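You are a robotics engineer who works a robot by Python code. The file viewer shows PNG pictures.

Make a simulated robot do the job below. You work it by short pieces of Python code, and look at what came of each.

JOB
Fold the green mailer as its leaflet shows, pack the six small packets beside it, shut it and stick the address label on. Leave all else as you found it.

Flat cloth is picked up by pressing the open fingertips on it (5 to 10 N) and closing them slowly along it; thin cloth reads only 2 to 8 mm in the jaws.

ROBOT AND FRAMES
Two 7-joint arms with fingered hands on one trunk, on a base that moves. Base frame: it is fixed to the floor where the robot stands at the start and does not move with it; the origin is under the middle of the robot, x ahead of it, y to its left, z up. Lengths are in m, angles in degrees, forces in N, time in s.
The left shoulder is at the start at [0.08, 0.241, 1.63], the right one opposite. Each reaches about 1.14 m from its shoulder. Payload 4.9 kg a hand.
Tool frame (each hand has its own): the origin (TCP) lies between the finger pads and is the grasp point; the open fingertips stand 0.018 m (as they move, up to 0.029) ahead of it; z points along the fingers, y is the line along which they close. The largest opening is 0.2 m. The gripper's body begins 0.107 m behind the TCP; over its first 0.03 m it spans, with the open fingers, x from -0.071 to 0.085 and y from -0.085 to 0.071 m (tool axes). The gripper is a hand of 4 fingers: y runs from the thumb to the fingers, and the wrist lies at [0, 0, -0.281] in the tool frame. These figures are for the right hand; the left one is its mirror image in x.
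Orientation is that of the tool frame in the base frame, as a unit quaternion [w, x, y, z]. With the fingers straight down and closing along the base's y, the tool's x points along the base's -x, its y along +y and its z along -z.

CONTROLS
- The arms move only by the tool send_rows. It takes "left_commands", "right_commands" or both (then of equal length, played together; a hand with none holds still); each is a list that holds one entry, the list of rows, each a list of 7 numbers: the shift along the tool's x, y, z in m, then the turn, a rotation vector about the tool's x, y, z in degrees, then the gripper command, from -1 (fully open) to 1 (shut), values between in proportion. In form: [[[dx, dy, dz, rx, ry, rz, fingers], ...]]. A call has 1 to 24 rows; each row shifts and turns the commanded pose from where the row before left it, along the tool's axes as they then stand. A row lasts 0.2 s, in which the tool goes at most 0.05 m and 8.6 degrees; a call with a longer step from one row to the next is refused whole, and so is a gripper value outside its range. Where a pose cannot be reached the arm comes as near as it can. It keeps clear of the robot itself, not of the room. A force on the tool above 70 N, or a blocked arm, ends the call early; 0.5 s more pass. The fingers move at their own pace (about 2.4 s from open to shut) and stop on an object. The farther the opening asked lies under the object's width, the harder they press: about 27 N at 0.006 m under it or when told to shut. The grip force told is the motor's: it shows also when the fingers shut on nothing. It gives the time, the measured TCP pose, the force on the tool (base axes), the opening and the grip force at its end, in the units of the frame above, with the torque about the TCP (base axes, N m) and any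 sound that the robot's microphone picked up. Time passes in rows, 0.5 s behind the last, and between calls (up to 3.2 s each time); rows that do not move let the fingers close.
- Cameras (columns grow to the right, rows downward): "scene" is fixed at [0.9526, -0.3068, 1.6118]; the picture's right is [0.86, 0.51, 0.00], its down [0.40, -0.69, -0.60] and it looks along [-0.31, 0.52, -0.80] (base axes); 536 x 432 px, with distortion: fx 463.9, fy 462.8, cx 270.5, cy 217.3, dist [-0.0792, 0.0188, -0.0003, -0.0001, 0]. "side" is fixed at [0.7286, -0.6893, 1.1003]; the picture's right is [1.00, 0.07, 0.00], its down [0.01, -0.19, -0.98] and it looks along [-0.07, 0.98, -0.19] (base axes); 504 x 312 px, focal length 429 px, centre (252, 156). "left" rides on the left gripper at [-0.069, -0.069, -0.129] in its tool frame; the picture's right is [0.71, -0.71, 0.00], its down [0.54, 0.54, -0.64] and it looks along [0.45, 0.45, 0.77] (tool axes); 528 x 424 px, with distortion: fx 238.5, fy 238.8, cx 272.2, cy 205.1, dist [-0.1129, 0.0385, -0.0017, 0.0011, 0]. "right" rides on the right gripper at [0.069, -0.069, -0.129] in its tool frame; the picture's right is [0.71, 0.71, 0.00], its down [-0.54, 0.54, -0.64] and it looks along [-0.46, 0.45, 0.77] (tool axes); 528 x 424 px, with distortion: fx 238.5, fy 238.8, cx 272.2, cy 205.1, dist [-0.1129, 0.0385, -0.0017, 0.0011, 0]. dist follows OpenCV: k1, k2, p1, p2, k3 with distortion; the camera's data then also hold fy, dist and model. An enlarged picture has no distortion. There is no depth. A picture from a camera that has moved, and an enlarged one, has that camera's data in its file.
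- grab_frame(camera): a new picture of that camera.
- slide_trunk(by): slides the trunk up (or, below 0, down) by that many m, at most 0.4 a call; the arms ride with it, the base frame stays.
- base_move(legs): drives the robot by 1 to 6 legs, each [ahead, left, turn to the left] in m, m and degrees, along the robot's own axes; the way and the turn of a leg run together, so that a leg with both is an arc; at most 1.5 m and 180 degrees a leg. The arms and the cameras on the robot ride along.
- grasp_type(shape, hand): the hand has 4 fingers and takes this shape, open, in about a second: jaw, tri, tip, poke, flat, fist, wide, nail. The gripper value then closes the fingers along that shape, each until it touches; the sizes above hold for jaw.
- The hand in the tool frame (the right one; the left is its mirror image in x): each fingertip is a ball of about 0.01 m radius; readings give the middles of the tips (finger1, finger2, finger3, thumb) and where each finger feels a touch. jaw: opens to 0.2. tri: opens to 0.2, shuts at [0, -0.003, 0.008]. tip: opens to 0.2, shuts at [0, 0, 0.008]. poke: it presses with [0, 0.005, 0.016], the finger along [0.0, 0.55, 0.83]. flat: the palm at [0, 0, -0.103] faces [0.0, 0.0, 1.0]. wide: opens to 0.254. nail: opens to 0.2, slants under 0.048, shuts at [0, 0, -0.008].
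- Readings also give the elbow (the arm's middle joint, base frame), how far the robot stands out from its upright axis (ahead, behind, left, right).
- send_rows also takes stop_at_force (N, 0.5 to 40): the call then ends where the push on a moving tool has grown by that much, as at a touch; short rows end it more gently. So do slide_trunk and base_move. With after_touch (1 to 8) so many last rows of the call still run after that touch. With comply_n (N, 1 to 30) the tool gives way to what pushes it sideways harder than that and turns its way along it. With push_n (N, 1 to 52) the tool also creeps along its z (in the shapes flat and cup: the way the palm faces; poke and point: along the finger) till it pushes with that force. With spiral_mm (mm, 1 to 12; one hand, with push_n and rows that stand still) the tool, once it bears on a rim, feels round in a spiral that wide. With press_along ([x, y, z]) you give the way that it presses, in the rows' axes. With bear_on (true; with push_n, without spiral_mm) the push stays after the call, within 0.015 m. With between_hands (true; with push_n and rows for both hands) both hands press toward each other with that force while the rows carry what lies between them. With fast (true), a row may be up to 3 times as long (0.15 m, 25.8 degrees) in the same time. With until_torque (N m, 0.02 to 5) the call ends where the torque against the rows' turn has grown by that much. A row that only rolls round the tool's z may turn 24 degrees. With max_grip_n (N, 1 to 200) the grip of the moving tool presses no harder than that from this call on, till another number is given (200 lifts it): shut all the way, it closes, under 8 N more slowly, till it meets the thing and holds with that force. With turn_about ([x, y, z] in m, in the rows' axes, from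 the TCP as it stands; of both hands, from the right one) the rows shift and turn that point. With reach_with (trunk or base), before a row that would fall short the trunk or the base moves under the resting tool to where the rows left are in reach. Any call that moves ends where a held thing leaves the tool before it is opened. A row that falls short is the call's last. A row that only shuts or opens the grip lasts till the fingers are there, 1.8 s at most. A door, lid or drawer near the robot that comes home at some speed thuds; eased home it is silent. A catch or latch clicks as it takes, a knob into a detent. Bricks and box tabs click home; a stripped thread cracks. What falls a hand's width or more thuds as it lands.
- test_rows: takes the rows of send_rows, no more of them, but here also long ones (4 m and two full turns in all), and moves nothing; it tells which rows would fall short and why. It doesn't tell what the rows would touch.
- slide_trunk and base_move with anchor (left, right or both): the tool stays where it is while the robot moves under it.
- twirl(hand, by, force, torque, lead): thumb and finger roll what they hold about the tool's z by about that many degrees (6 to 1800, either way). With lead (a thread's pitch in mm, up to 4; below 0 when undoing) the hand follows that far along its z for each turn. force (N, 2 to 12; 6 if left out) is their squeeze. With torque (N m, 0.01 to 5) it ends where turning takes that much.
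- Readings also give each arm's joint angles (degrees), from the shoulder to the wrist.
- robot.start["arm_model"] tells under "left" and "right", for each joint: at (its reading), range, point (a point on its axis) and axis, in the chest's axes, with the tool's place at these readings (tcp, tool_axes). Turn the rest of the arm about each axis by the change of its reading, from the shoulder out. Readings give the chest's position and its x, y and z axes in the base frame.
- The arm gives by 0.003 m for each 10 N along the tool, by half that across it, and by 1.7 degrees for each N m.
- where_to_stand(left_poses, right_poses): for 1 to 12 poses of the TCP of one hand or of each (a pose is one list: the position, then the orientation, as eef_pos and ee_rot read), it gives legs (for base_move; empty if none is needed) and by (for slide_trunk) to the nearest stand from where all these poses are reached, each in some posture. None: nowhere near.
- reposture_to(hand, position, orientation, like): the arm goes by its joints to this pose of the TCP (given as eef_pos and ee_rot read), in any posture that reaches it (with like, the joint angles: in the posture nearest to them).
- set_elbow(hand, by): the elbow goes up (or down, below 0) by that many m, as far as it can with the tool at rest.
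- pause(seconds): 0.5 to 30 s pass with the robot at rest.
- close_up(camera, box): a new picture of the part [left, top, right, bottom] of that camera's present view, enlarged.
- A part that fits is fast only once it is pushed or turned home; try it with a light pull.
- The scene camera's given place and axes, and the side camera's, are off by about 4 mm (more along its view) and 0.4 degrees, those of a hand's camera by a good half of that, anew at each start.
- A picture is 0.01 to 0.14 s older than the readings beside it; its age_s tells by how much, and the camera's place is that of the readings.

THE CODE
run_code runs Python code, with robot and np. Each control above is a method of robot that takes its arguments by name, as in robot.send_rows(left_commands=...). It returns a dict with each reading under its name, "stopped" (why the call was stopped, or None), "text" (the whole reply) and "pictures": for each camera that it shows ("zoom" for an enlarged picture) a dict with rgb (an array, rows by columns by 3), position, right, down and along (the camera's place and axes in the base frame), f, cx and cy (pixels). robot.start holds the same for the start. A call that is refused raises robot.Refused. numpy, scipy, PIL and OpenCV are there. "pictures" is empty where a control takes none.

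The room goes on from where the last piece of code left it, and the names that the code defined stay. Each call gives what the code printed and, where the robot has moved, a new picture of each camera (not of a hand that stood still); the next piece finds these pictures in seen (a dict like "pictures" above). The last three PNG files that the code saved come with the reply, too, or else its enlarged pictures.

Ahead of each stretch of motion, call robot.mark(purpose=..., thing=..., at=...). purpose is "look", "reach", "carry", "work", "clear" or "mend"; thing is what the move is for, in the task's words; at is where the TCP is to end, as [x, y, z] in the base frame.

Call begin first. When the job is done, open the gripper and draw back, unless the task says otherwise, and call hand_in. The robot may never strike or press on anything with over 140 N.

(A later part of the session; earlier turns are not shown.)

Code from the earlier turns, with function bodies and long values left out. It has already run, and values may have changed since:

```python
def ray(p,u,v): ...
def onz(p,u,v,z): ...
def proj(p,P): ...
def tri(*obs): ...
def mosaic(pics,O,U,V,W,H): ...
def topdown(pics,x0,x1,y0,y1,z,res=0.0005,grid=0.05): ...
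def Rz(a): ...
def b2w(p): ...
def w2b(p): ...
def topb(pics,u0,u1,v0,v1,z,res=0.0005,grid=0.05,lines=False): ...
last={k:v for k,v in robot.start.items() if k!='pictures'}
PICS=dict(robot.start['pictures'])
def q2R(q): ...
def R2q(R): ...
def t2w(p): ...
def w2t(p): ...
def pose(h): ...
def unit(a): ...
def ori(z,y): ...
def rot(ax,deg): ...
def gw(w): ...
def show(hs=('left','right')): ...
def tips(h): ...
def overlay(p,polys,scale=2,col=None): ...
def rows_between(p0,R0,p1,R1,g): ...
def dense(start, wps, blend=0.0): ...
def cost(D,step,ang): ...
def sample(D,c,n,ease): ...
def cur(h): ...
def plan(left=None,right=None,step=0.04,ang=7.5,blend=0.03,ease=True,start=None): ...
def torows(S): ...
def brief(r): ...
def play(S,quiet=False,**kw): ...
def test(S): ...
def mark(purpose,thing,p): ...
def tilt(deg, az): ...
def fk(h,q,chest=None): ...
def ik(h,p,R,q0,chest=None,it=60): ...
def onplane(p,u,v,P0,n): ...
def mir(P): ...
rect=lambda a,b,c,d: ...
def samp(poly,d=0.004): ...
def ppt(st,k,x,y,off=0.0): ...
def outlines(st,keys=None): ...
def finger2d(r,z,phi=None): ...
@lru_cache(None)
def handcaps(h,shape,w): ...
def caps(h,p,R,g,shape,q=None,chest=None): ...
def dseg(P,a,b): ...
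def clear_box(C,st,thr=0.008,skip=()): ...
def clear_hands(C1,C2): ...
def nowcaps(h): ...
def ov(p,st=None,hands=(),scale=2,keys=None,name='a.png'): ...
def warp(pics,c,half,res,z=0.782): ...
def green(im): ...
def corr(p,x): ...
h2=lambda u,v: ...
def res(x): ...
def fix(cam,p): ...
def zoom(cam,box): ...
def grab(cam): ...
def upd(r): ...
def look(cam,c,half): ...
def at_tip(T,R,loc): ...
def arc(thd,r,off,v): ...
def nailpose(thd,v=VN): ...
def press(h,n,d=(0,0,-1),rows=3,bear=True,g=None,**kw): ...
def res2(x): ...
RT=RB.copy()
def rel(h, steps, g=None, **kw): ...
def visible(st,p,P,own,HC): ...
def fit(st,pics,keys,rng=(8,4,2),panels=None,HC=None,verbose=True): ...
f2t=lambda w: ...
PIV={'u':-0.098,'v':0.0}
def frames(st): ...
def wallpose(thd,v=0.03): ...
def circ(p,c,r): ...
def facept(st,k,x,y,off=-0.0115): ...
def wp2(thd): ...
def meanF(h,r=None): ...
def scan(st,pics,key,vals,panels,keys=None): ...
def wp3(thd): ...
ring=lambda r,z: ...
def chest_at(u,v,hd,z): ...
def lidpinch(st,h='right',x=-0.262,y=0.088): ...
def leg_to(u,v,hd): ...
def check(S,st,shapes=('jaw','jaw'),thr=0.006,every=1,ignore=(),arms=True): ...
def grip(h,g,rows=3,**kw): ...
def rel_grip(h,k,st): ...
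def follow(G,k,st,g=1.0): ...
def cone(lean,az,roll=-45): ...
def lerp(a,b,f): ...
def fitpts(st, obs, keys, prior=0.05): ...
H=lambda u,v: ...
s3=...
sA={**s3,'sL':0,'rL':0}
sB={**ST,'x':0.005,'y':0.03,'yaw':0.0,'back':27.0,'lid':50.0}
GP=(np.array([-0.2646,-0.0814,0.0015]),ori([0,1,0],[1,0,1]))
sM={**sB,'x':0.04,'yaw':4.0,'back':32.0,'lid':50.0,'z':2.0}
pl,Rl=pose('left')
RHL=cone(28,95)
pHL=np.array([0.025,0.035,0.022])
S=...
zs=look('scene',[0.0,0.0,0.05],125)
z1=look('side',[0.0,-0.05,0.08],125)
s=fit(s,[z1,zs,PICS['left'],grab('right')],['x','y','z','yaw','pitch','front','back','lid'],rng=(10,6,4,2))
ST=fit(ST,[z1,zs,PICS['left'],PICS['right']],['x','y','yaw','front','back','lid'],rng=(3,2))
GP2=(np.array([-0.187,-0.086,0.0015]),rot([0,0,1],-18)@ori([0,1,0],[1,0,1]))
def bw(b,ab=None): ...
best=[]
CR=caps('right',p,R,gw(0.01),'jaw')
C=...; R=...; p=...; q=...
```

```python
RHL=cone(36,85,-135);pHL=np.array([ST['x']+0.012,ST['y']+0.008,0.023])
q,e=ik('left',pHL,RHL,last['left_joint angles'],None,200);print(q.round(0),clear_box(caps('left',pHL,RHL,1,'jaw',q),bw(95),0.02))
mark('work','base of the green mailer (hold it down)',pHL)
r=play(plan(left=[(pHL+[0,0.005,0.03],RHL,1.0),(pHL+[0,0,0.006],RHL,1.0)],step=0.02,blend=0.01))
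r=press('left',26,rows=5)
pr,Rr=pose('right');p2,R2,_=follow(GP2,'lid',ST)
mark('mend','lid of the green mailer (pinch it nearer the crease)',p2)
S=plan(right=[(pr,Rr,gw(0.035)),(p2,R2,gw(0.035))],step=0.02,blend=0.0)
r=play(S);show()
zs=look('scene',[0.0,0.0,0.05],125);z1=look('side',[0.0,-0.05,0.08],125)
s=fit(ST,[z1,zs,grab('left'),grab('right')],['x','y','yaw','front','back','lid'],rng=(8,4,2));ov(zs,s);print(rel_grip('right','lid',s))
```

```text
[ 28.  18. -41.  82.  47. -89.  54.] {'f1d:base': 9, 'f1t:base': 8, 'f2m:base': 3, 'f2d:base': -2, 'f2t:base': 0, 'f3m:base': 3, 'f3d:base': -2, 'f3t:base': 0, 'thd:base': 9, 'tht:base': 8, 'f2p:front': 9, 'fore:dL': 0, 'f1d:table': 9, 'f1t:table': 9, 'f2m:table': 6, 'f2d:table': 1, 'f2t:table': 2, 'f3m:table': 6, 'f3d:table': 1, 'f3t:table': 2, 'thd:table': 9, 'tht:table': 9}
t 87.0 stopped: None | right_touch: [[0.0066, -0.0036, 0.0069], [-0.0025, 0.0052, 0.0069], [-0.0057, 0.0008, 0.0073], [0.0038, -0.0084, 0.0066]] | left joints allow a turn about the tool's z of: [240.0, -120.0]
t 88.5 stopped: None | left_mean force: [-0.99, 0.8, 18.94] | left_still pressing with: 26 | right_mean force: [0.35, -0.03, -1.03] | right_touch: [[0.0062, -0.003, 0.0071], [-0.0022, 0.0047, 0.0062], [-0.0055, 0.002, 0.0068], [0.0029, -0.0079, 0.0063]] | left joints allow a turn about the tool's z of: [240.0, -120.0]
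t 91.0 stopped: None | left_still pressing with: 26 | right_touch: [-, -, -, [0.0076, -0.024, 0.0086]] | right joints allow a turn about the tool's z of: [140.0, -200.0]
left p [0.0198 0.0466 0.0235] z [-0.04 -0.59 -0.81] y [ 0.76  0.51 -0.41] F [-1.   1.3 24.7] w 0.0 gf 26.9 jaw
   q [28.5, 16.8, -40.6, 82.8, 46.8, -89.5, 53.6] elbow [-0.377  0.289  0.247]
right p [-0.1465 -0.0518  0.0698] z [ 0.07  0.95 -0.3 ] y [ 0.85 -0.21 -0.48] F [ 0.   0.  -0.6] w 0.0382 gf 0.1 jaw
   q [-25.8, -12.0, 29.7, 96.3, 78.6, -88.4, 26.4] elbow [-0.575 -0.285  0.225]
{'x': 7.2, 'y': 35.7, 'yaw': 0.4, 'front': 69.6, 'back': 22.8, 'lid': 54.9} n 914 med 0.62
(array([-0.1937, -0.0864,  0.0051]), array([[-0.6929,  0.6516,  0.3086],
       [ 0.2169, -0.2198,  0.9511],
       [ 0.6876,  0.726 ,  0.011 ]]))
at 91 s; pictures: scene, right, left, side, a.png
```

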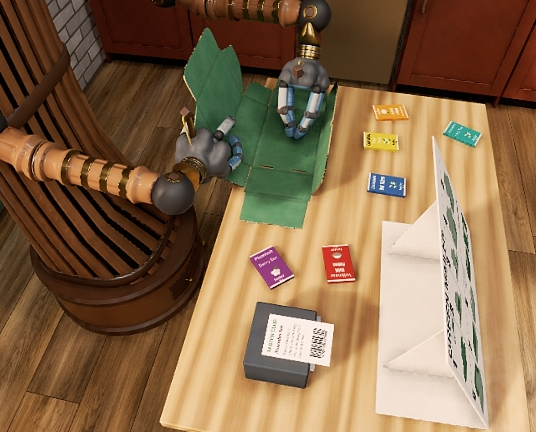

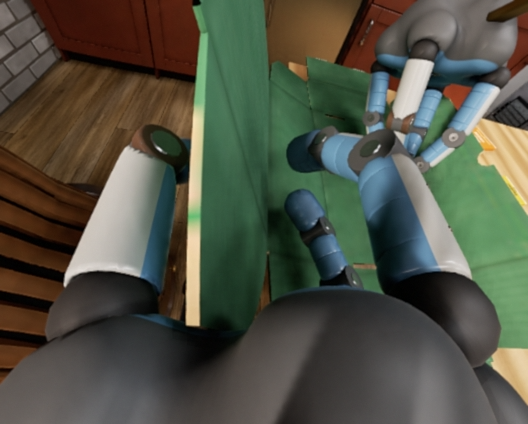

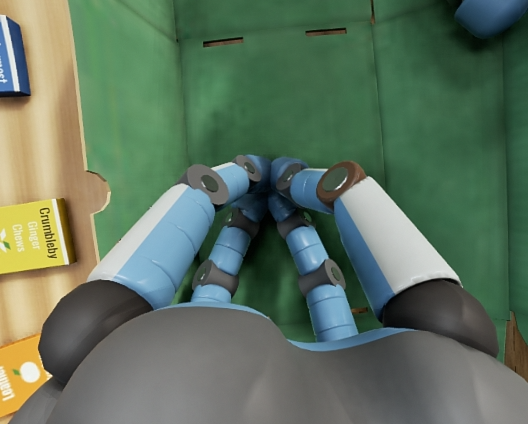

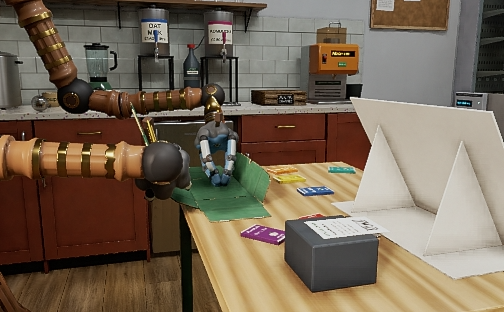

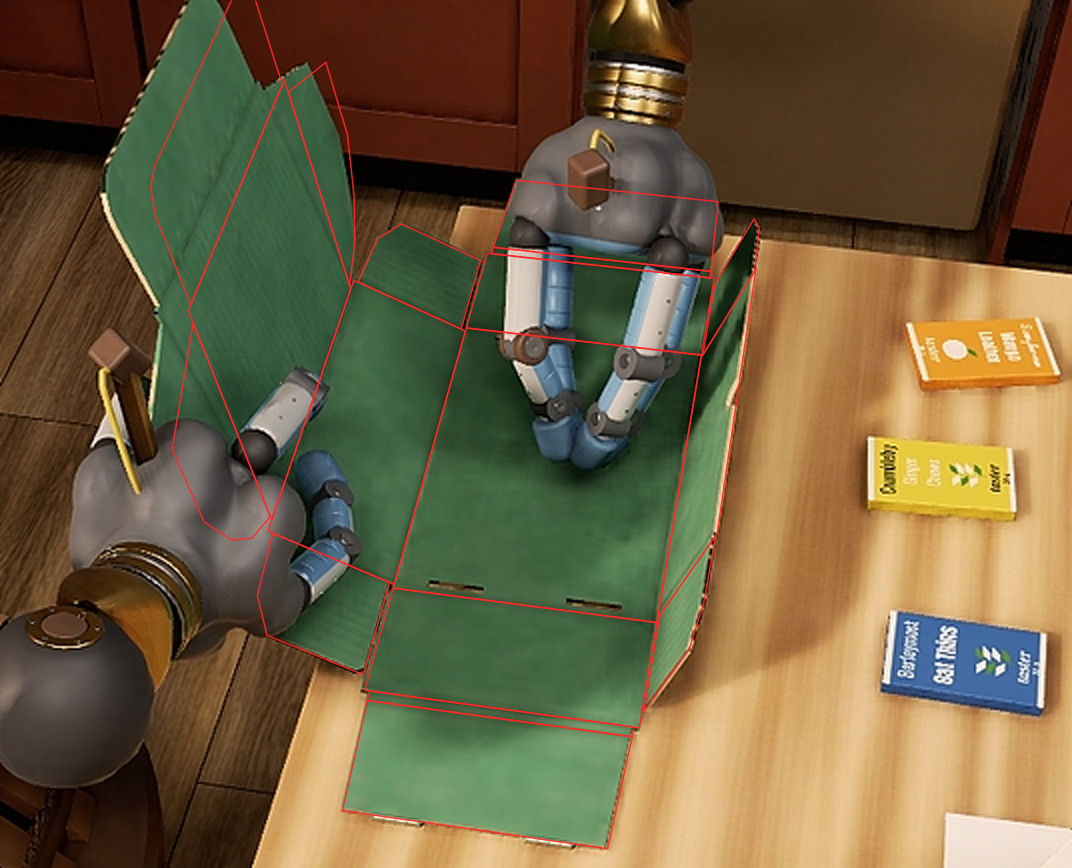

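```python
r=grip('right',1.0,rows=1,max_grip_n=30)
zs=look('scene',[0.0,0.0,0.05],125);z1=look('side',[0.0,-0.05,0.08],125)
s=fit(ST,[z1,zs,grab('left'),grab('right')],['x','y','yaw','front','back','lid'],rng=(8,4,2));G=rel_grip('right','lid',s);print(G)
ST=s;GP2=(np.array([G[0][0],G[0][1],0.0015]),GP2[1])
def bw(b,ab=None): 
    ab=np.interp(b,[28,90,130],[76,84,92]) if ab is None else ab
    return {**ST,'back':b,'lid':ab-b}
S=plan(right=[follow(GP2,'lid',bw(b)) for b in range(32,97,4)],step=0.009,ang=5,blend=0.004)
mark('work','back wall of the green mailer',S['right'][-1][0]);r=play(S);show();print(RT.T@np.array(last['right_wrist_torque']))
zs=look('scene',[0.0,0.0,0.05],125);z1=look('side',[0.0,-0.05,0.08],125)
s=scan(bw(96),[z1,zs,grab('left'),grab('right')],'back',np.arange(70,104,2),['back','eBL','eBR'])
s=scan(s,[z1,zs,PICS['left'],PICS['right']],'lid',np.arange(-20,40,2),['lid','tuck','dL','dR'])
s=fit(s,[z1,zs,PICS['left'],PICS['right']],['x','y','yaw','pitch','front','back','lid'],rng=(8,4,2));ov(zs,s);ov(PICS['left'],s,name='b.png');print(rel_grip('right','lid',s))
```

```text
t 91.8 stopped: None | left_mean force: [-1.57, 0.73, 24.69] | left_still pressing with: 26 | right_mean force: [-0.63, -0.31, -0.03] | right_touch: [-, -, [-0.0171, 0.0047, 0.0067], -] | right joints allow a turn about the tool's z of: [140.0, -200.0]
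{'x': 7.1, 'y': 35.9, 'yaw': 0.4, 'front': 69.5, 'back': 23.5, 'lid': 54.0} n 925 med 0.63
(array([-0.1926, -0.0867,  0.0048]), array([[-0.6928,  0.6519,  0.3083],
       [ 0.2161, -0.2202,  0.9512],
       [ 0.688 ,  0.7256,  0.0117]]))
t 95.0 stopped: None | left_still pressing with: 26 | right_touch: [[0.0023, -0.0048, 0.0059], -, [-0.0127, -0.0031, 0.0073], [0.0027, -0.0117, 0.0032]] | right joints allow a turn about the tool's z of: [130.0, -210.0]
left p [0.0198 0.0466 0.0233] z [-0.03 -0.59 -0.8 ] y [ 0.76  0.51 -0.41] F [-0.2  0.2 25.9] w 0.0 gf 27.2 jaw
   q [28.4, 16.8, -40.6, 82.7, 46.9, -89.3, 53.5] elbow [-0.377  0.289  0.247]
right p [-0.0639 -0.0503  0.1195] z [ 0.01  0.95 -0.31] y [ 0.76 -0.21 -0.62] F [-5.   1.7  5.5] w 0.0233 gf 26.9 jaw
   q [-23.5, 2.2, 33.6, 91.4, 71.2, -100.3, 40.8] elbow [-0.474 -0.241  0.227]
[0.1178 0.425  0.13  ]
back best 82 score 0.103 median 0.087
lid best 20 score 0.11 median 0.044
{'x': 7.3, 'y': 37.2, 'yaw': 0.5, 'pitch': 0.5, 'front': 69.5, 'back': 83.1, 'lid': 18.4} n 1072 med 0.62
(array([-0.1987, -0.0868,  0.0088]), array([[-0.8323,  0.467 ,  0.2987],
       [ 0.2212, -0.2143,  0.9514],
       [ 0.5083,  0.8579,  0.0751]]))
at 95 s; pictures: scene, right, side, a.png, b.png
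```

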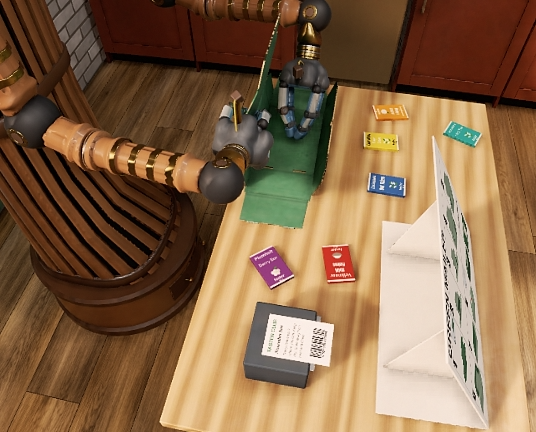

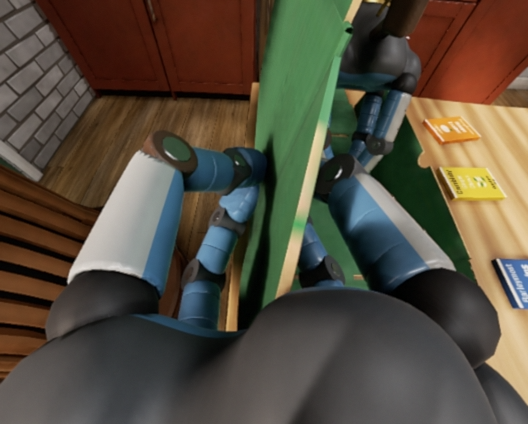

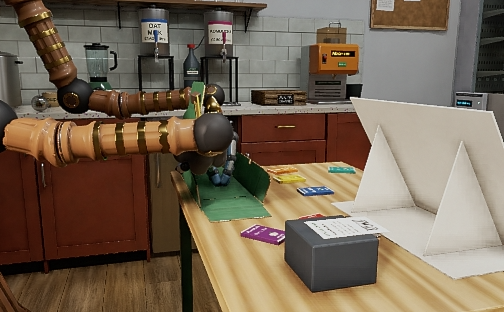

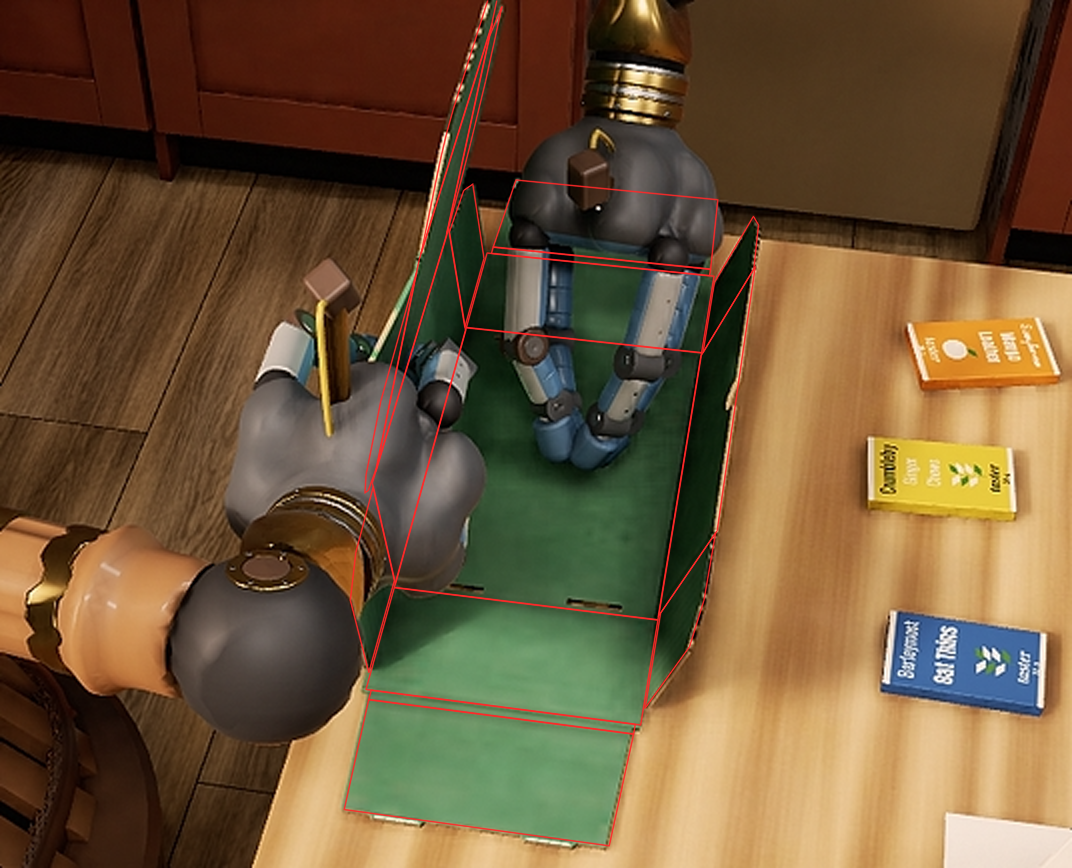

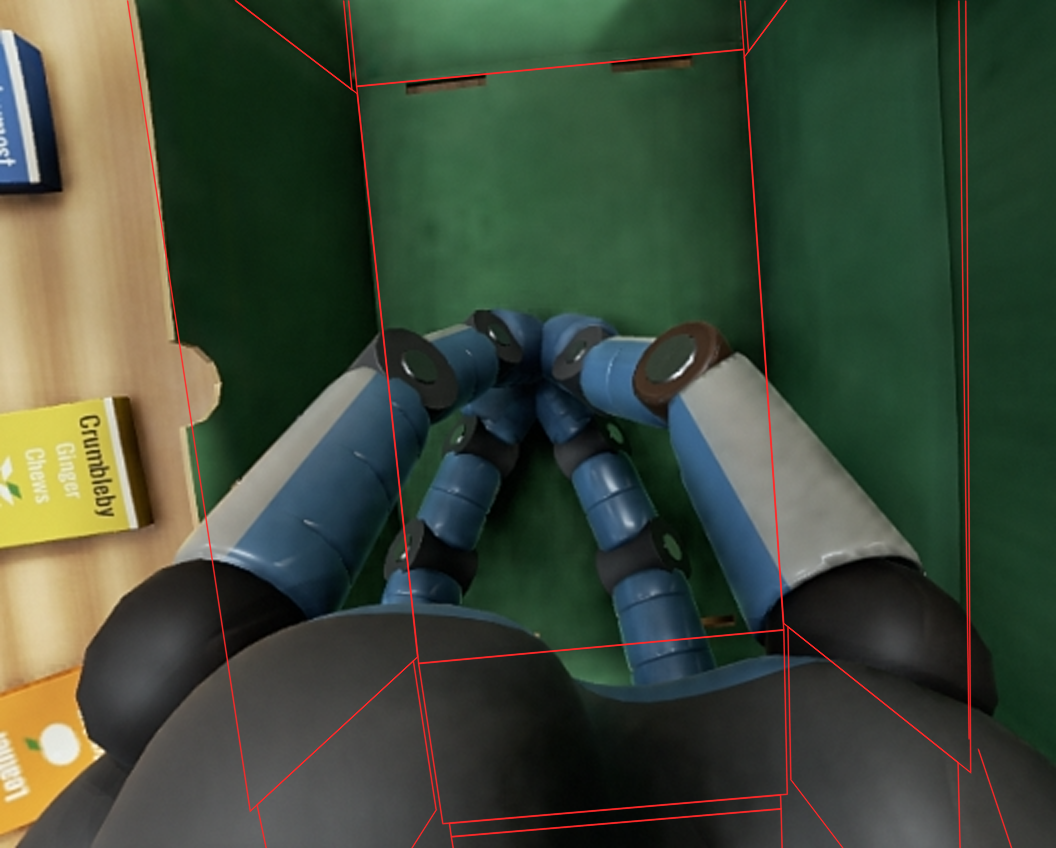

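```python
print(last['right_fingertips'],last['right_touch']);print(tips('right'))
za_=look('scene',[-0.06,-0.08,0.16],50)
zb_=look('right',pose('right')[0],120)
s=fit(s,[z1,zs,za_,PICS['left'],PICS['right']],['x','y','yaw','front','back','lid','dR','dL','tuck','eBR'],rng=(8,4,2));ov(za_,s);ov(PICS['right'],s,name='b.png',hands=['right'])
```

```text
[[0.0061, -0.0027, 0.0057], [-0.0055, 0.0041, 0.0051], [-0.0159, -0.0084, 0.0041], [0.0004, -0.0179, 0.0031]] [[0.0023, -0.0048, 0.0059], None, [-0.0127, -0.0031, 0.0073], [0.0027, -0.0117, 0.0032]]
[[-0.0619 -0.0429  0.1238]
 [-0.0644 -0.0475  0.1114]
 [-0.0806 -0.0483  0.112 ]
 [-0.0771 -0.0435  0.13  ]]
{'x': 7.2, 'y': 39.7, 'yaw': 0.6, 'front': 69.5, 'back': 83.2, 'lid': 17.4, 'dR': -9.5, 'dL': 0.4, 'tuck': 3.0, 'eBR': 3.7} n 1133 med 0.69
at 95 s; pictures: a.png, b.png
```

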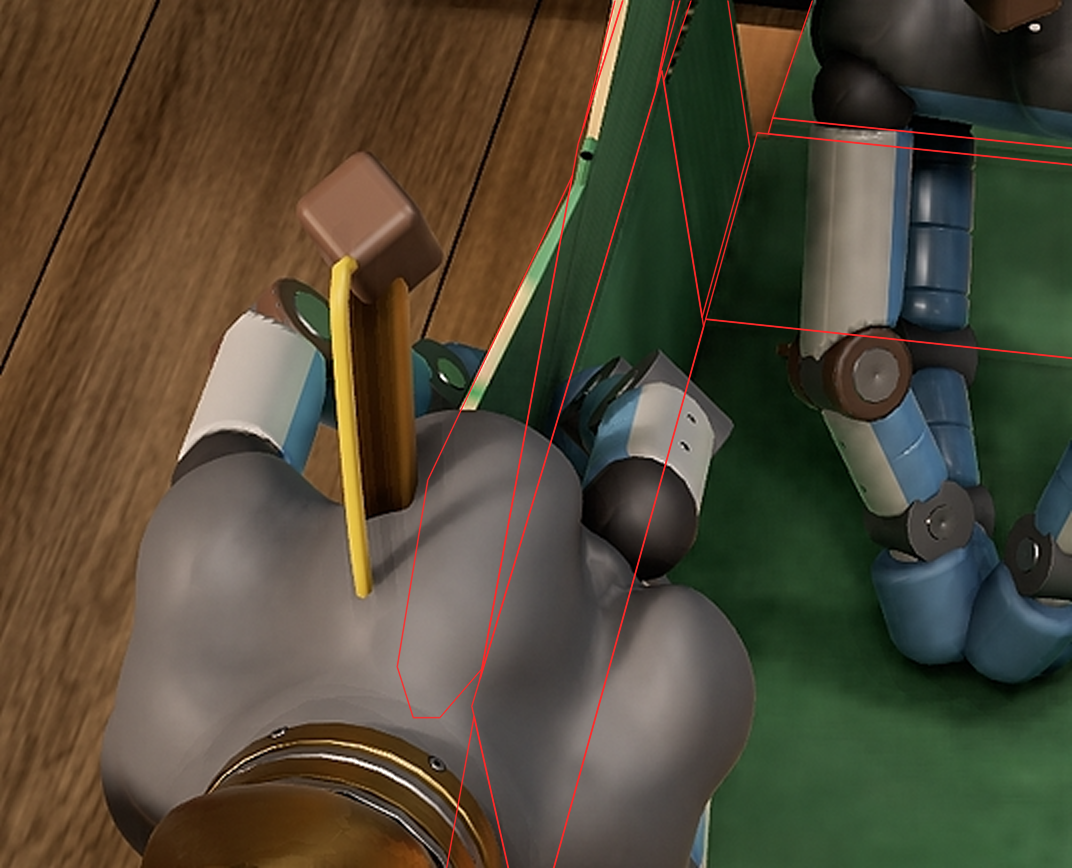

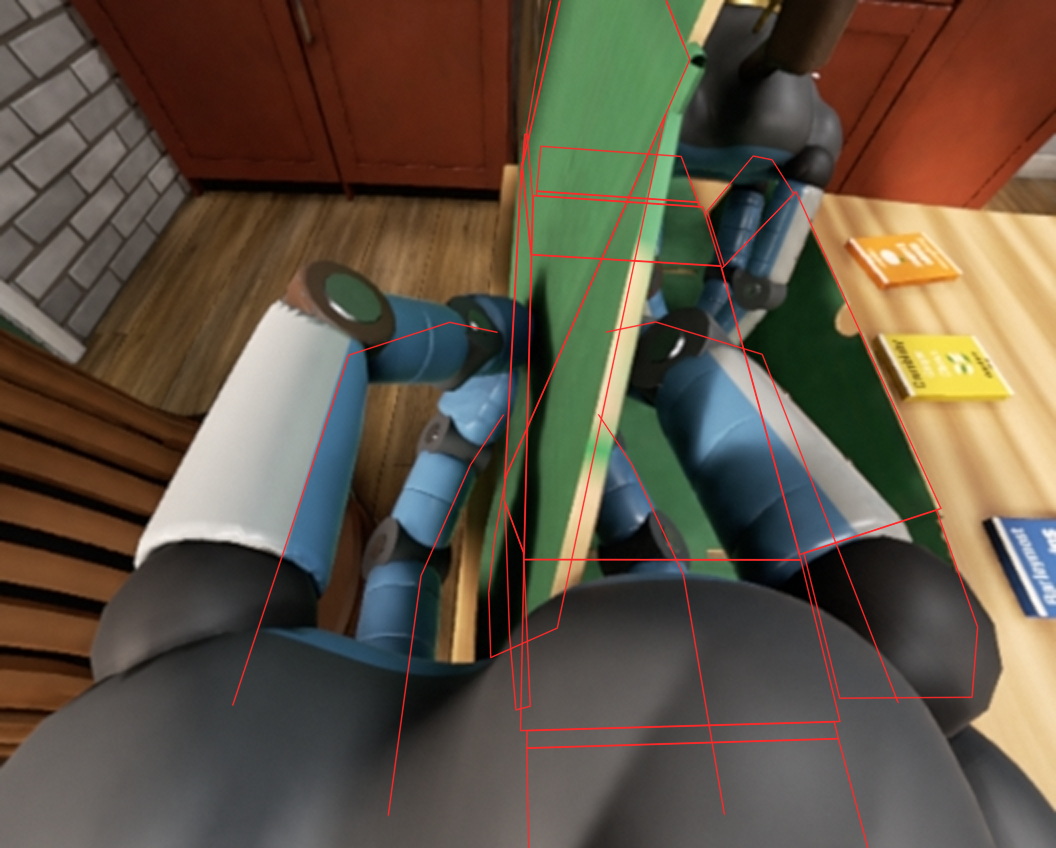

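```python
ST={**s,'dL':0.0,'tuck':0.0,'eBR':0.0,'y':0.0365,'pitch':0.0}
mark('work','back wall of the green mailer',pose('right')[0]+[0.03,0,-0.003])
r=rel('right',[[0.003,0,0.0005],[0.006,0,0.0005],[0.006,0,0],[0.006,0,-0.001],[0.006,0,-0.002],[0.003,0,-0.001]]);show();print(RT.T@np.array(last['right_wrist_torque']),tips('right'))
def survey(st,scans=(),keys=(),c=(0,0,0.06),half=115,rng=(8,4,2),show_=True):
    global zs,z1,VP
    zs=look('scene',c,half);z1=look('side',[c[0],c[1]-0.05,c[2]+0.02],half);VP=[z1,zs,grab('left'),grab('right')];s=st
    for k,vals,pn in scans: s=scan(s,VP,k,np.array(vals,float),pn)
    s=fit(s,VP,list(keys),rng=rng)
    if show_:ov(zs,s)
    return s
s=survey({**ST,'back':108,'lid':-15},[('back',np.arange(90,120,2),['back','eBL','eBR']),('lid',np.arange(-40,20,2),['lid','tuck','dL','dR'])],['x','y','yaw','front','back','lid','dR','dL'])
```

```text
t 96.5 stopped: None | left_still pressing with: 26 | right_touch: [[0.0023, -0.0065, 0.005], -, [-0.012, -0.0031, 0.0076], [0.0042, -0.0136, 0.0034]] | right joints allow a turn about the tool's z of: [130.0, -210.0]
left p [0.0198 0.0467 0.0232] z [-0.03 -0.59 -0.8 ] y [ 0.76  0.51 -0.41] F [-0.3  0.6 26.6] w 0.0 gf 26.7 jaw
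   q [28.5, 16.8, -40.6, 82.7, 46.9, -89.4, 53.5] elbow [-0.377  0.289  0.247]
right p [-0.0338 -0.0495  0.1163] z [ 0.01  0.95 -0.3 ] y [ 0.76 -0.21 -0.62] F [-2.4  2.2  8.4] w 0.0239 gf 27.1 jaw
   q [-21.9, 6.6, 34.0, 86.5, 68.7, -101.5, 38.9] elbow [-0.443 -0.231  0.228]
[0.1817 0.2753 0.03  ] [[-0.0329 -0.0415  0.1215]
 [-0.0337 -0.0466  0.109 ]
 [-0.0506 -0.0474  0.1088]
 [-0.0486 -0.0428  0.127 ]]
back best 108.0 score 0.126 median 0.11
lid best -8.0 score 0.097 median 0.045
{'x': 7.4, 'y': 39.6, 'yaw': 0.5, 'front': 70.1, 'back': 107.1, 'lid': -6.4, 'dR': -10.3, 'dL': -3.5} n 1005 med 0.67
at 97 s; pictures: scene, right, side, a.png
```

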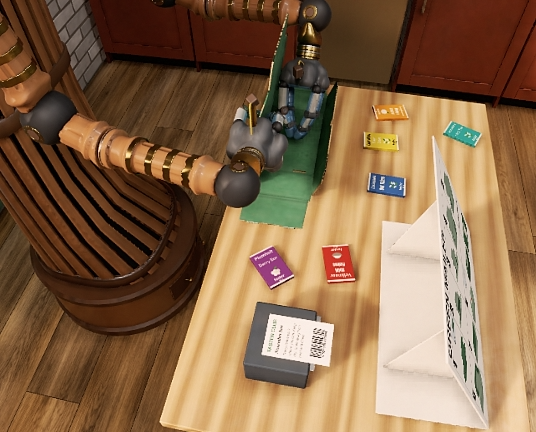

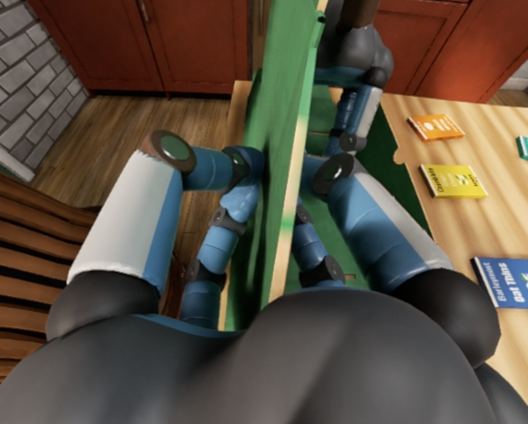

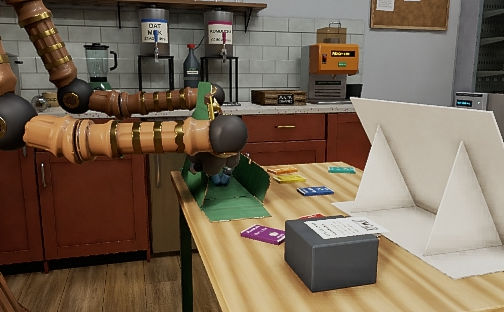

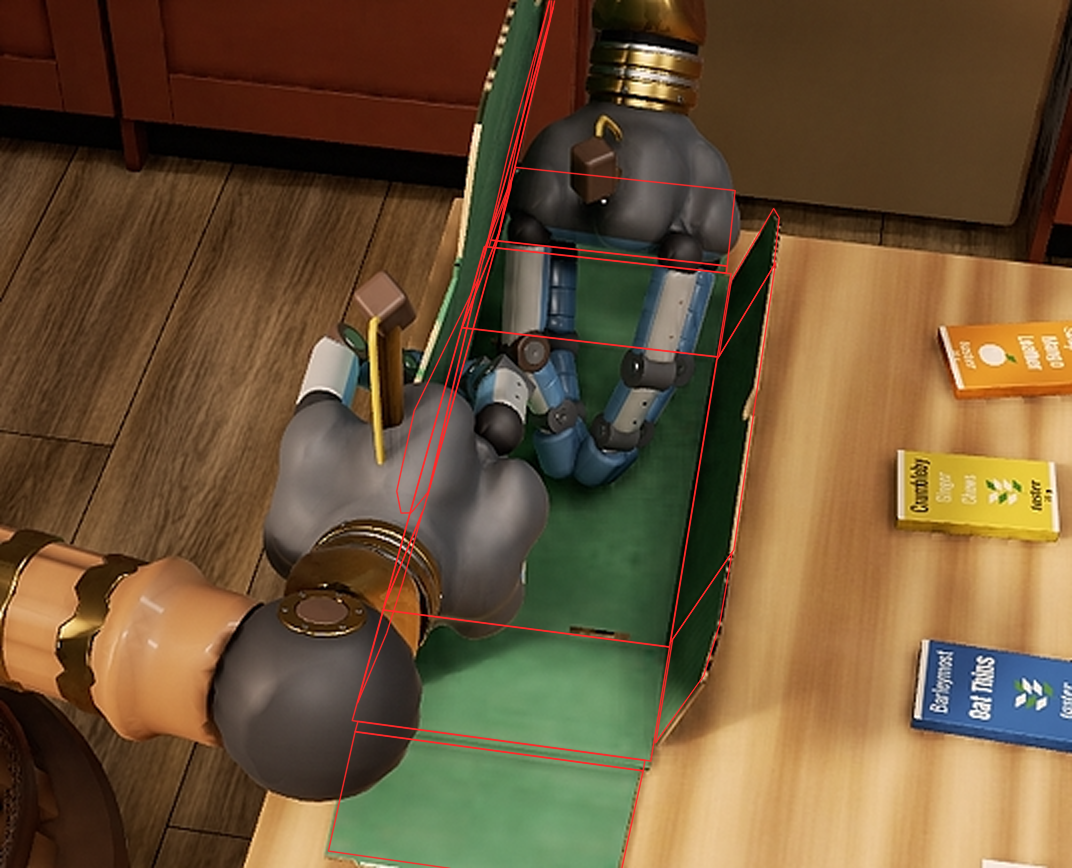

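```python
ST={**s,'y':0.0365,'dL':0.0,'lid':-11.0}
pl,Rl=pose('left');RE=cone(55,90,-135);Lwait=(np.array([-0.03,0.275,0.07]),RE,1.0)
S=plan(left=[(pl+[0.006,0.015,0.045],Rl,1.0),(np.array([0.02,0.18,0.09]),cone(48,85,-135),1.0),(np.array([0.0,0.26,0.08]),RE,1.0),Lwait],step=0.03,blend=0.015)
check(S,ST,ignore=('base','table'))
mark('clear','base of the green mailer',Lwait[0]);r=play(S)
cr=lambda b:np.array([-0.079*np.cos(np.radians(b)),0,0.079*np.sin(np.radians(b))])
B=[107,110,114,118,122,126,130,132]
mark('work','back wall of the green mailer',pose('right')[0]+cr(132)-cr(107))
r=rel('right',[cr(b)-cr(a) for a,b in zip(B[:-1],B[1:])]);show();print(RT.T@np.array(last['right_wrist_torque']),tips('right'))
s=survey({**ST,'back':130,'lid':-30},[('back',np.arange(100,140,2),['back','eBL','eBR']),('lid',np.arange(-50,10,2),['lid','tuck','dL','dR'])],['x','y','yaw','front','back','lid','dR','dL']);ov(PICS['left'],s,name='b.png')
```

```text
0 ('left', {'thp:lid': 6, 'palm:lid': -4, 'palm:dL': 5, 'fore:dL': 1})
1 ('left', {'palm:lid': -3, 'palm:dL': 6})
2 ('left', {'palm:lid': -3, 'palm:dL': 5})
3 ('left', {'palm:lid': -2, 'palm:dL': -2})
4 ('left', {'palm:dL': -3})
5 ('left', {'thp:dL': 6, 'palm:dL': -1})
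7 ('left', {'thp:dL': 4})
t 99.3 stopped: None | right_touch: [[0.0024, -0.0065, 0.0054], -, [-0.0121, -0.0021, 0.0071], [0.0036, -0.0133, 0.0029]] | left joints allow a turn about the tool's z of: [210.0, -140.0]
t 101.1 stopped: None | right_touch: [[0.0018, -0.0065, 0.0048], -, [-0.0112, -0.0019, 0.0067], [0.0044, -0.0143, 0.0034]] | right joints allow a turn about the tool's z of: [140.0, -200.0]
left p [-0.0303  0.2713  0.0621] z [-0.01 -0.81 -0.58] y [ 0.7   0.41 -0.59] F [-0.5  0.1 -0.8] w 0.0 gf 27.2 jaw
   q [49.3, 15.5, -28.3, 79.2, 60.4, -109.4, 35.2] elbow [-0.414  0.345  0.249]
right p [-0.0029 -0.0496  0.0995] z [ 0.01  0.95 -0.31] y [ 0.76 -0.21 -0.62] F [-0.7  1.   5.4] w 0.0239 gf 27.4 jaw
   q [-19.8, 11.2, 34.0, 79.4, 65.3, -101.9, 35.1] elbow [-0.41  -0.224  0.241]
[0.1034 0.324  0.05  ] [[-0.002  -0.0415  0.1047]
 [-0.0028 -0.0467  0.0922]
 [-0.0188 -0.0472  0.0917]
 [-0.0183 -0.0432  0.1103]]
back best 102.0 score 0.141 median 0.113
lid best 8.0 score 0.097 median 0.02
{'x': 8.5, 'y': 32.8, 'yaw': 0.5, 'front': 70.3, 'back': 103.3, 'lid': 5.1, 'dR': -13.6, 'dL': 4.4} n 1219 med 0.52
at 101 s; pictures: scene, right, left, side, a.png, b.png
```

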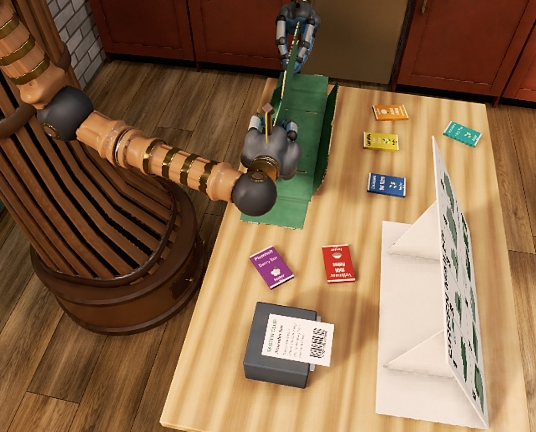

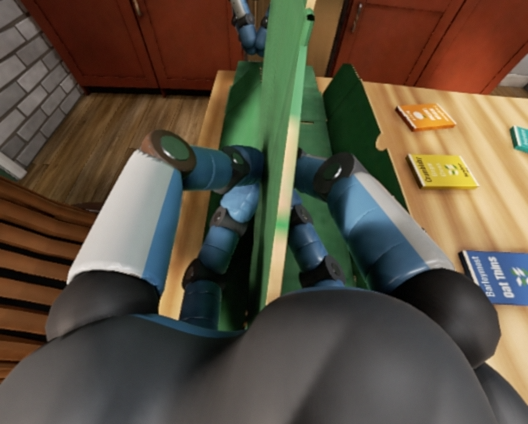

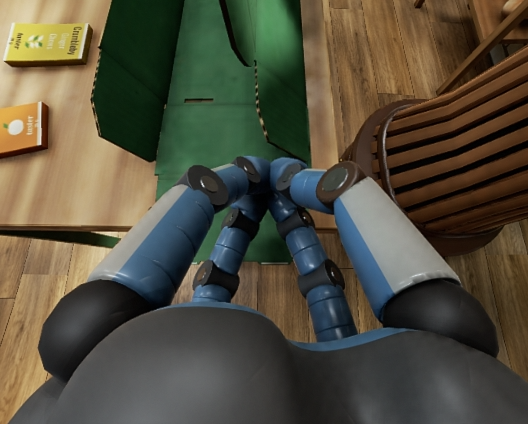

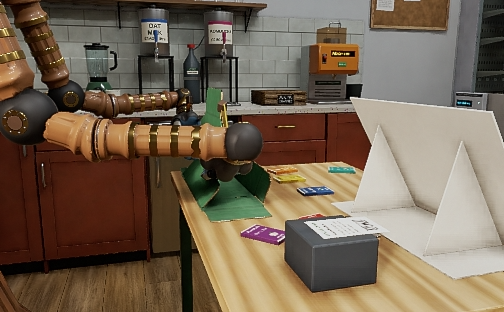

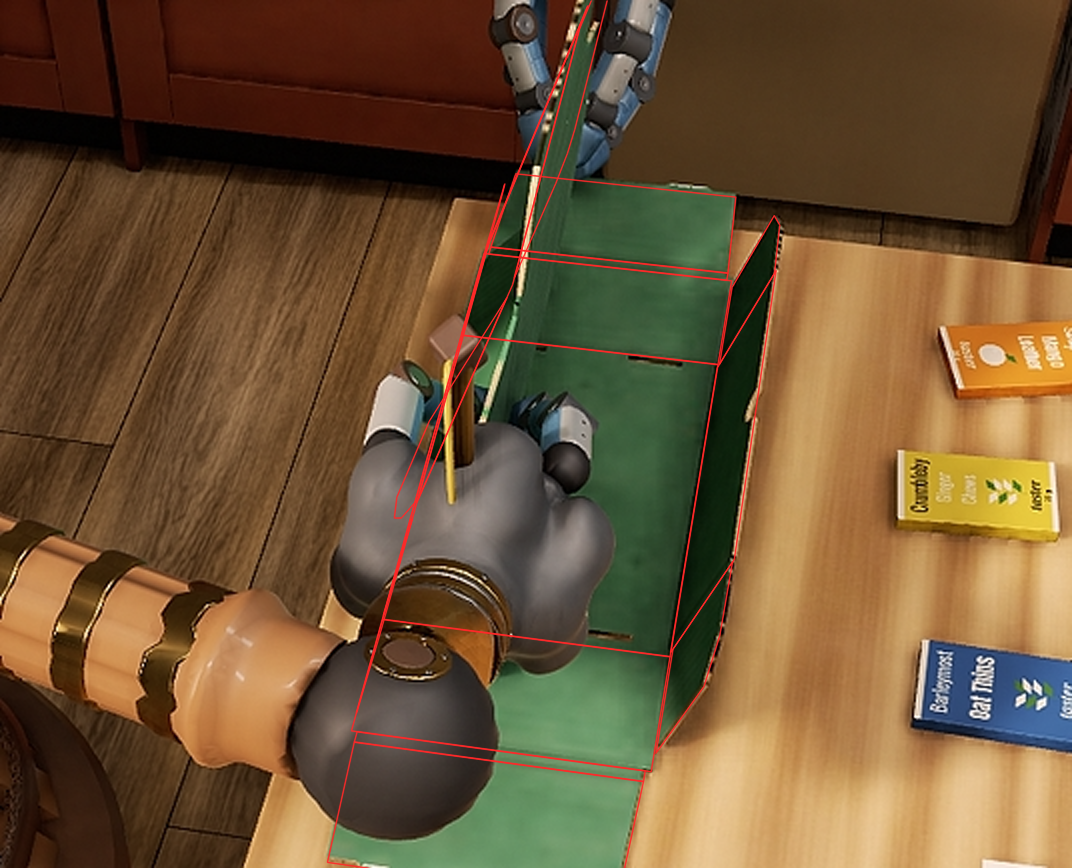

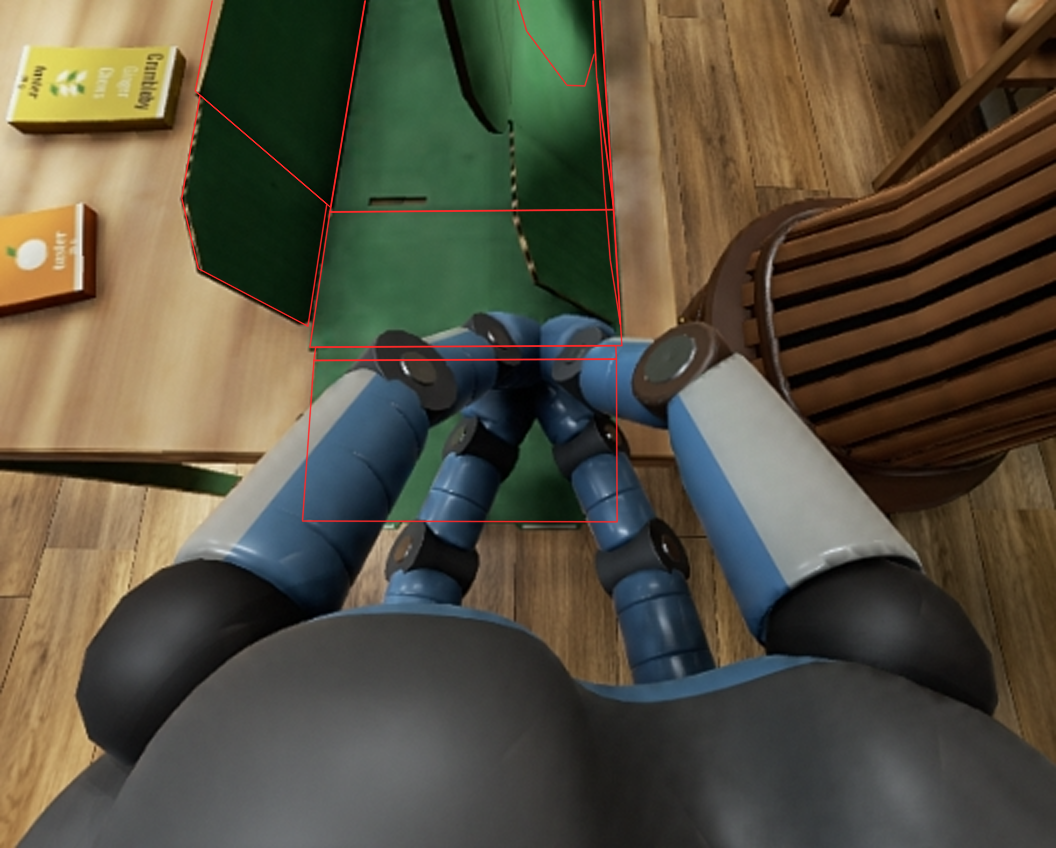

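```python
s=fit({**s,'back':129,'lid':-30,'dL':0,'y':0.035},VP,['x','y','yaw','front','back','lid','dR'],rng=(8,4,2));ov(PICS['left'],s,name='b.png');ov(zs,s);print(rel_grip('right','lid',s))
```

```text
{'x': 8.5, 'y': 33.4, 'yaw': 0.5, 'front': 70.2, 'back': 132.5, 'lid': -34.7, 'dR': -12.2} n 1221 med 0.63
(array([-0.197 , -0.0829,  0.0075]), array([[-0.806 ,  0.51  ,  0.3005],
       [ 0.2195, -0.2139,  0.9519],
       [ 0.5498,  0.8331,  0.0605]]))
at 101 s; pictures: b.png, a.png
```

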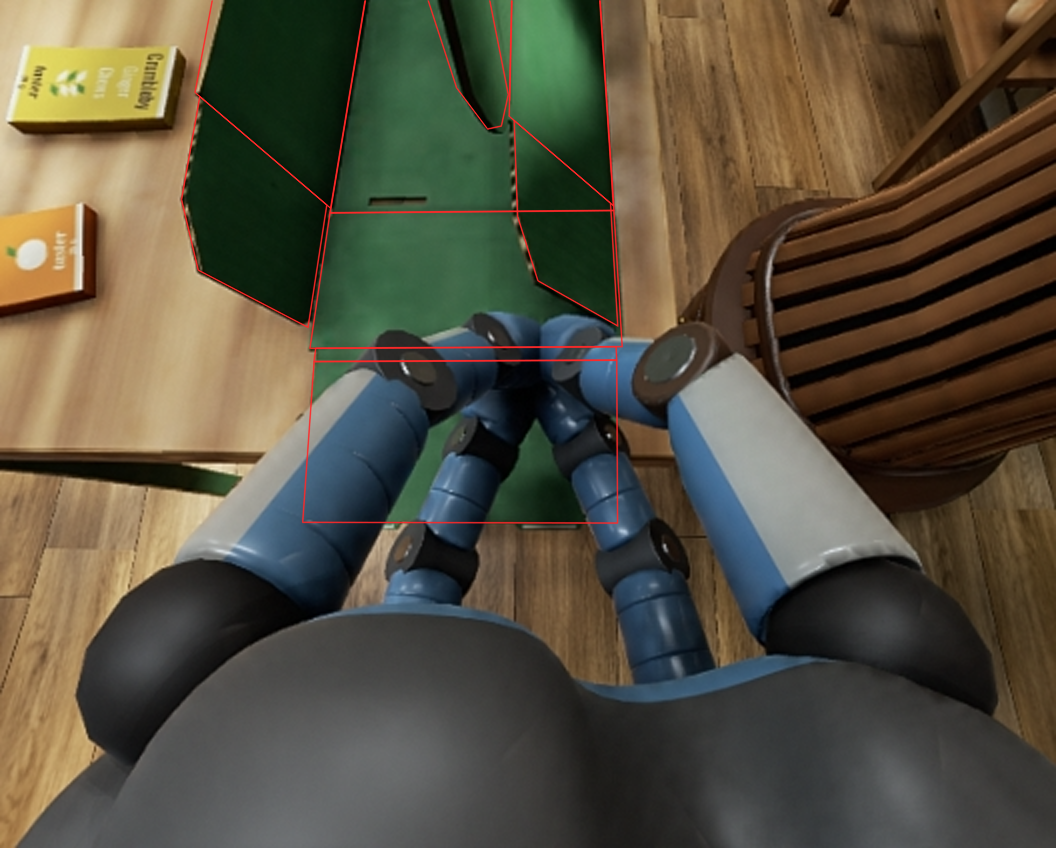

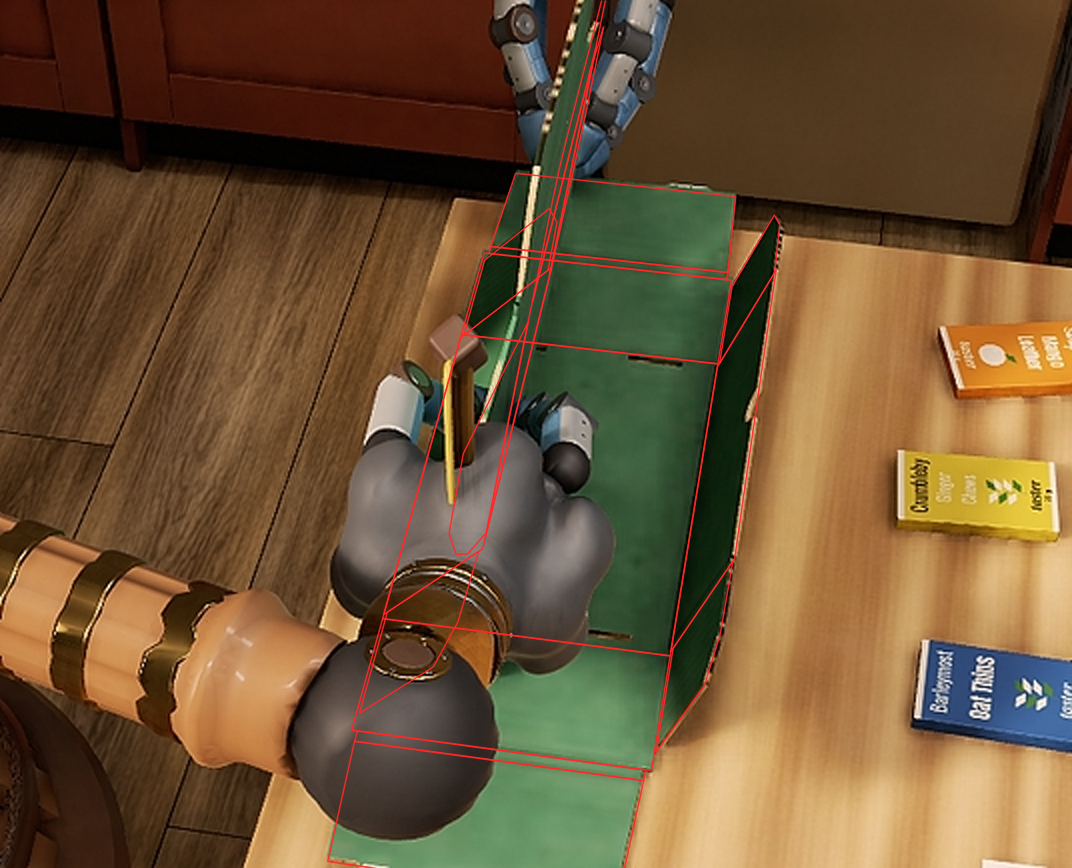

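```python
ST={**s,'y':0.034}
B=[132,129,124,118,112,106,100,94,89,86]
mark('work','back wall of the green mailer',pose('right')[0]+cr(86)-cr(132))
r=rel('right',[cr(b)-cr(a) for a,b in zip(B[:-1],B[1:])]);show(['right']);print(RT.T@np.array(last['right_wrist_torque']),tips('right'))
s=survey({**ST,'back':88,'lid':2,'dR':-3},[],['x','y','yaw','front','back','lid','dR']);ov(PICS['left'],s,name='b.png')
ST=s
def earpose(st,k,e,R,s_=0.052,h=0.036,off=-0.022):
    sx=1 if k[1]=='F' else -1;sy=1 if k[2]=='L' else -1
    return ppt({**st,k:e},k,sx*(0.077+h),sy*(0.115+s_),off)-0.008*R[:,2],R,1.0
WB=[earpose(ST,'eBL',e,cone(55,np.interp(e,[0,60,135],[100,88,70]),-135)) for e in(-14,0,15,30,45,60,75,90,105,120,135)]
for e,w in zip((-14,0,15,30,45,60,75,90,105,120,135),WB):
    print(e,w[0].round(3),clear_box(caps('left',*w,'jaw'),{**ST,'eBL':max(e,0)},0.006))
```

```text
t 103.2 stopped: None | right_touch: [[0.001, -0.006, 0.0045], [-0.0027, -0.001, 0.0053], [-0.0115, -0.002, 0.0037], [0.0036, -0.0162, 0.0053]] | right joints allow a turn about the tool's z of: [130.0, -210.0]
right p [-0.0603 -0.0502  0.1196] z [ 0.02  0.95 -0.31] y [ 0.76 -0.21 -0.61] F [-0.5 -1.8 10.5] w 0.0236 gf 27.6 jaw
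   q [-22.6, 2.1, 32.8, 91.6, 71.4, -99.8, 40.3] elbow [-0.477 -0.246  0.226]
[ 0.1563  0.0828 -0.01  ] [[-0.0589 -0.0422  0.1257]
 [-0.0591 -0.0471  0.114 ]
 [-0.0751 -0.0477  0.1123]
 [-0.0759 -0.0424  0.1308]]
{'x': 8.5, 'y': 32.5, 'yaw': 0.4, 'front': 70.1, 'back': 89.3, 'lid': -0.4, 'dR': -1.7} n 1172 med 0.67
-14 [-0.105  0.198  0.042] {'f1m:eBL': -4, 'f1d:eBL': 0, 'f2m:eBL': 4, 'f2d:eBL': 4}
0 [-0.093  0.205  0.042] {'f1m:eBL': -14, 'f1d:eBL': -11, 'f1t:eBL': 3, 'f2m:eBL': -3, 'f2d:eBL': -5, 'f2t:eBL': 4}
15 [-0.079  0.209  0.042] {'f1m:eBL': -11, 'f1d:eBL': -10, 'f1t:eBL': 3, 'f2m:eBL': 3, 'f2d:eBL': 0, 'f2t:eBL': 6}
30 [-0.064  0.21   0.042] {'f1m:eBL': -8, 'f1d:eBL': -8, 'f1t:eBL': 2, 'f2d:eBL': 5}
45 [-0.049  0.206  0.042] {'f1m:eBL': -5, 'f1d:eBL': -5, 'f1t:eBL': 3}
60 [-0.036  0.199  0.043] {'f1m:eBL': -1, 'f1d:eBL': -1, 'f1t:eBL': 3}
75 [-0.025  0.188  0.043] {'f1m:eBL': 3, 'f1d:eBL': 2, 'f1t:eBL': 4}
90 [-0.017  0.176  0.043] {'f1d:eBL': 4, 'f1t:eBL': 5}
105 [-0.013  0.161  0.043] {'f1d:eBL': 5, 'thd:eBL': 5}
120 [-0.012  0.147  0.043] {'thm:eBL': 6, 'thd:eBL': 3, 'tht:eBL': 5}
135 [-0.015  0.132  0.043] {'thm:eBL': 2, 'thd:eBL': 2, 'tht:eBL': 4}
at 103 s; pictures: scene, right, side, a.png, b.png
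```

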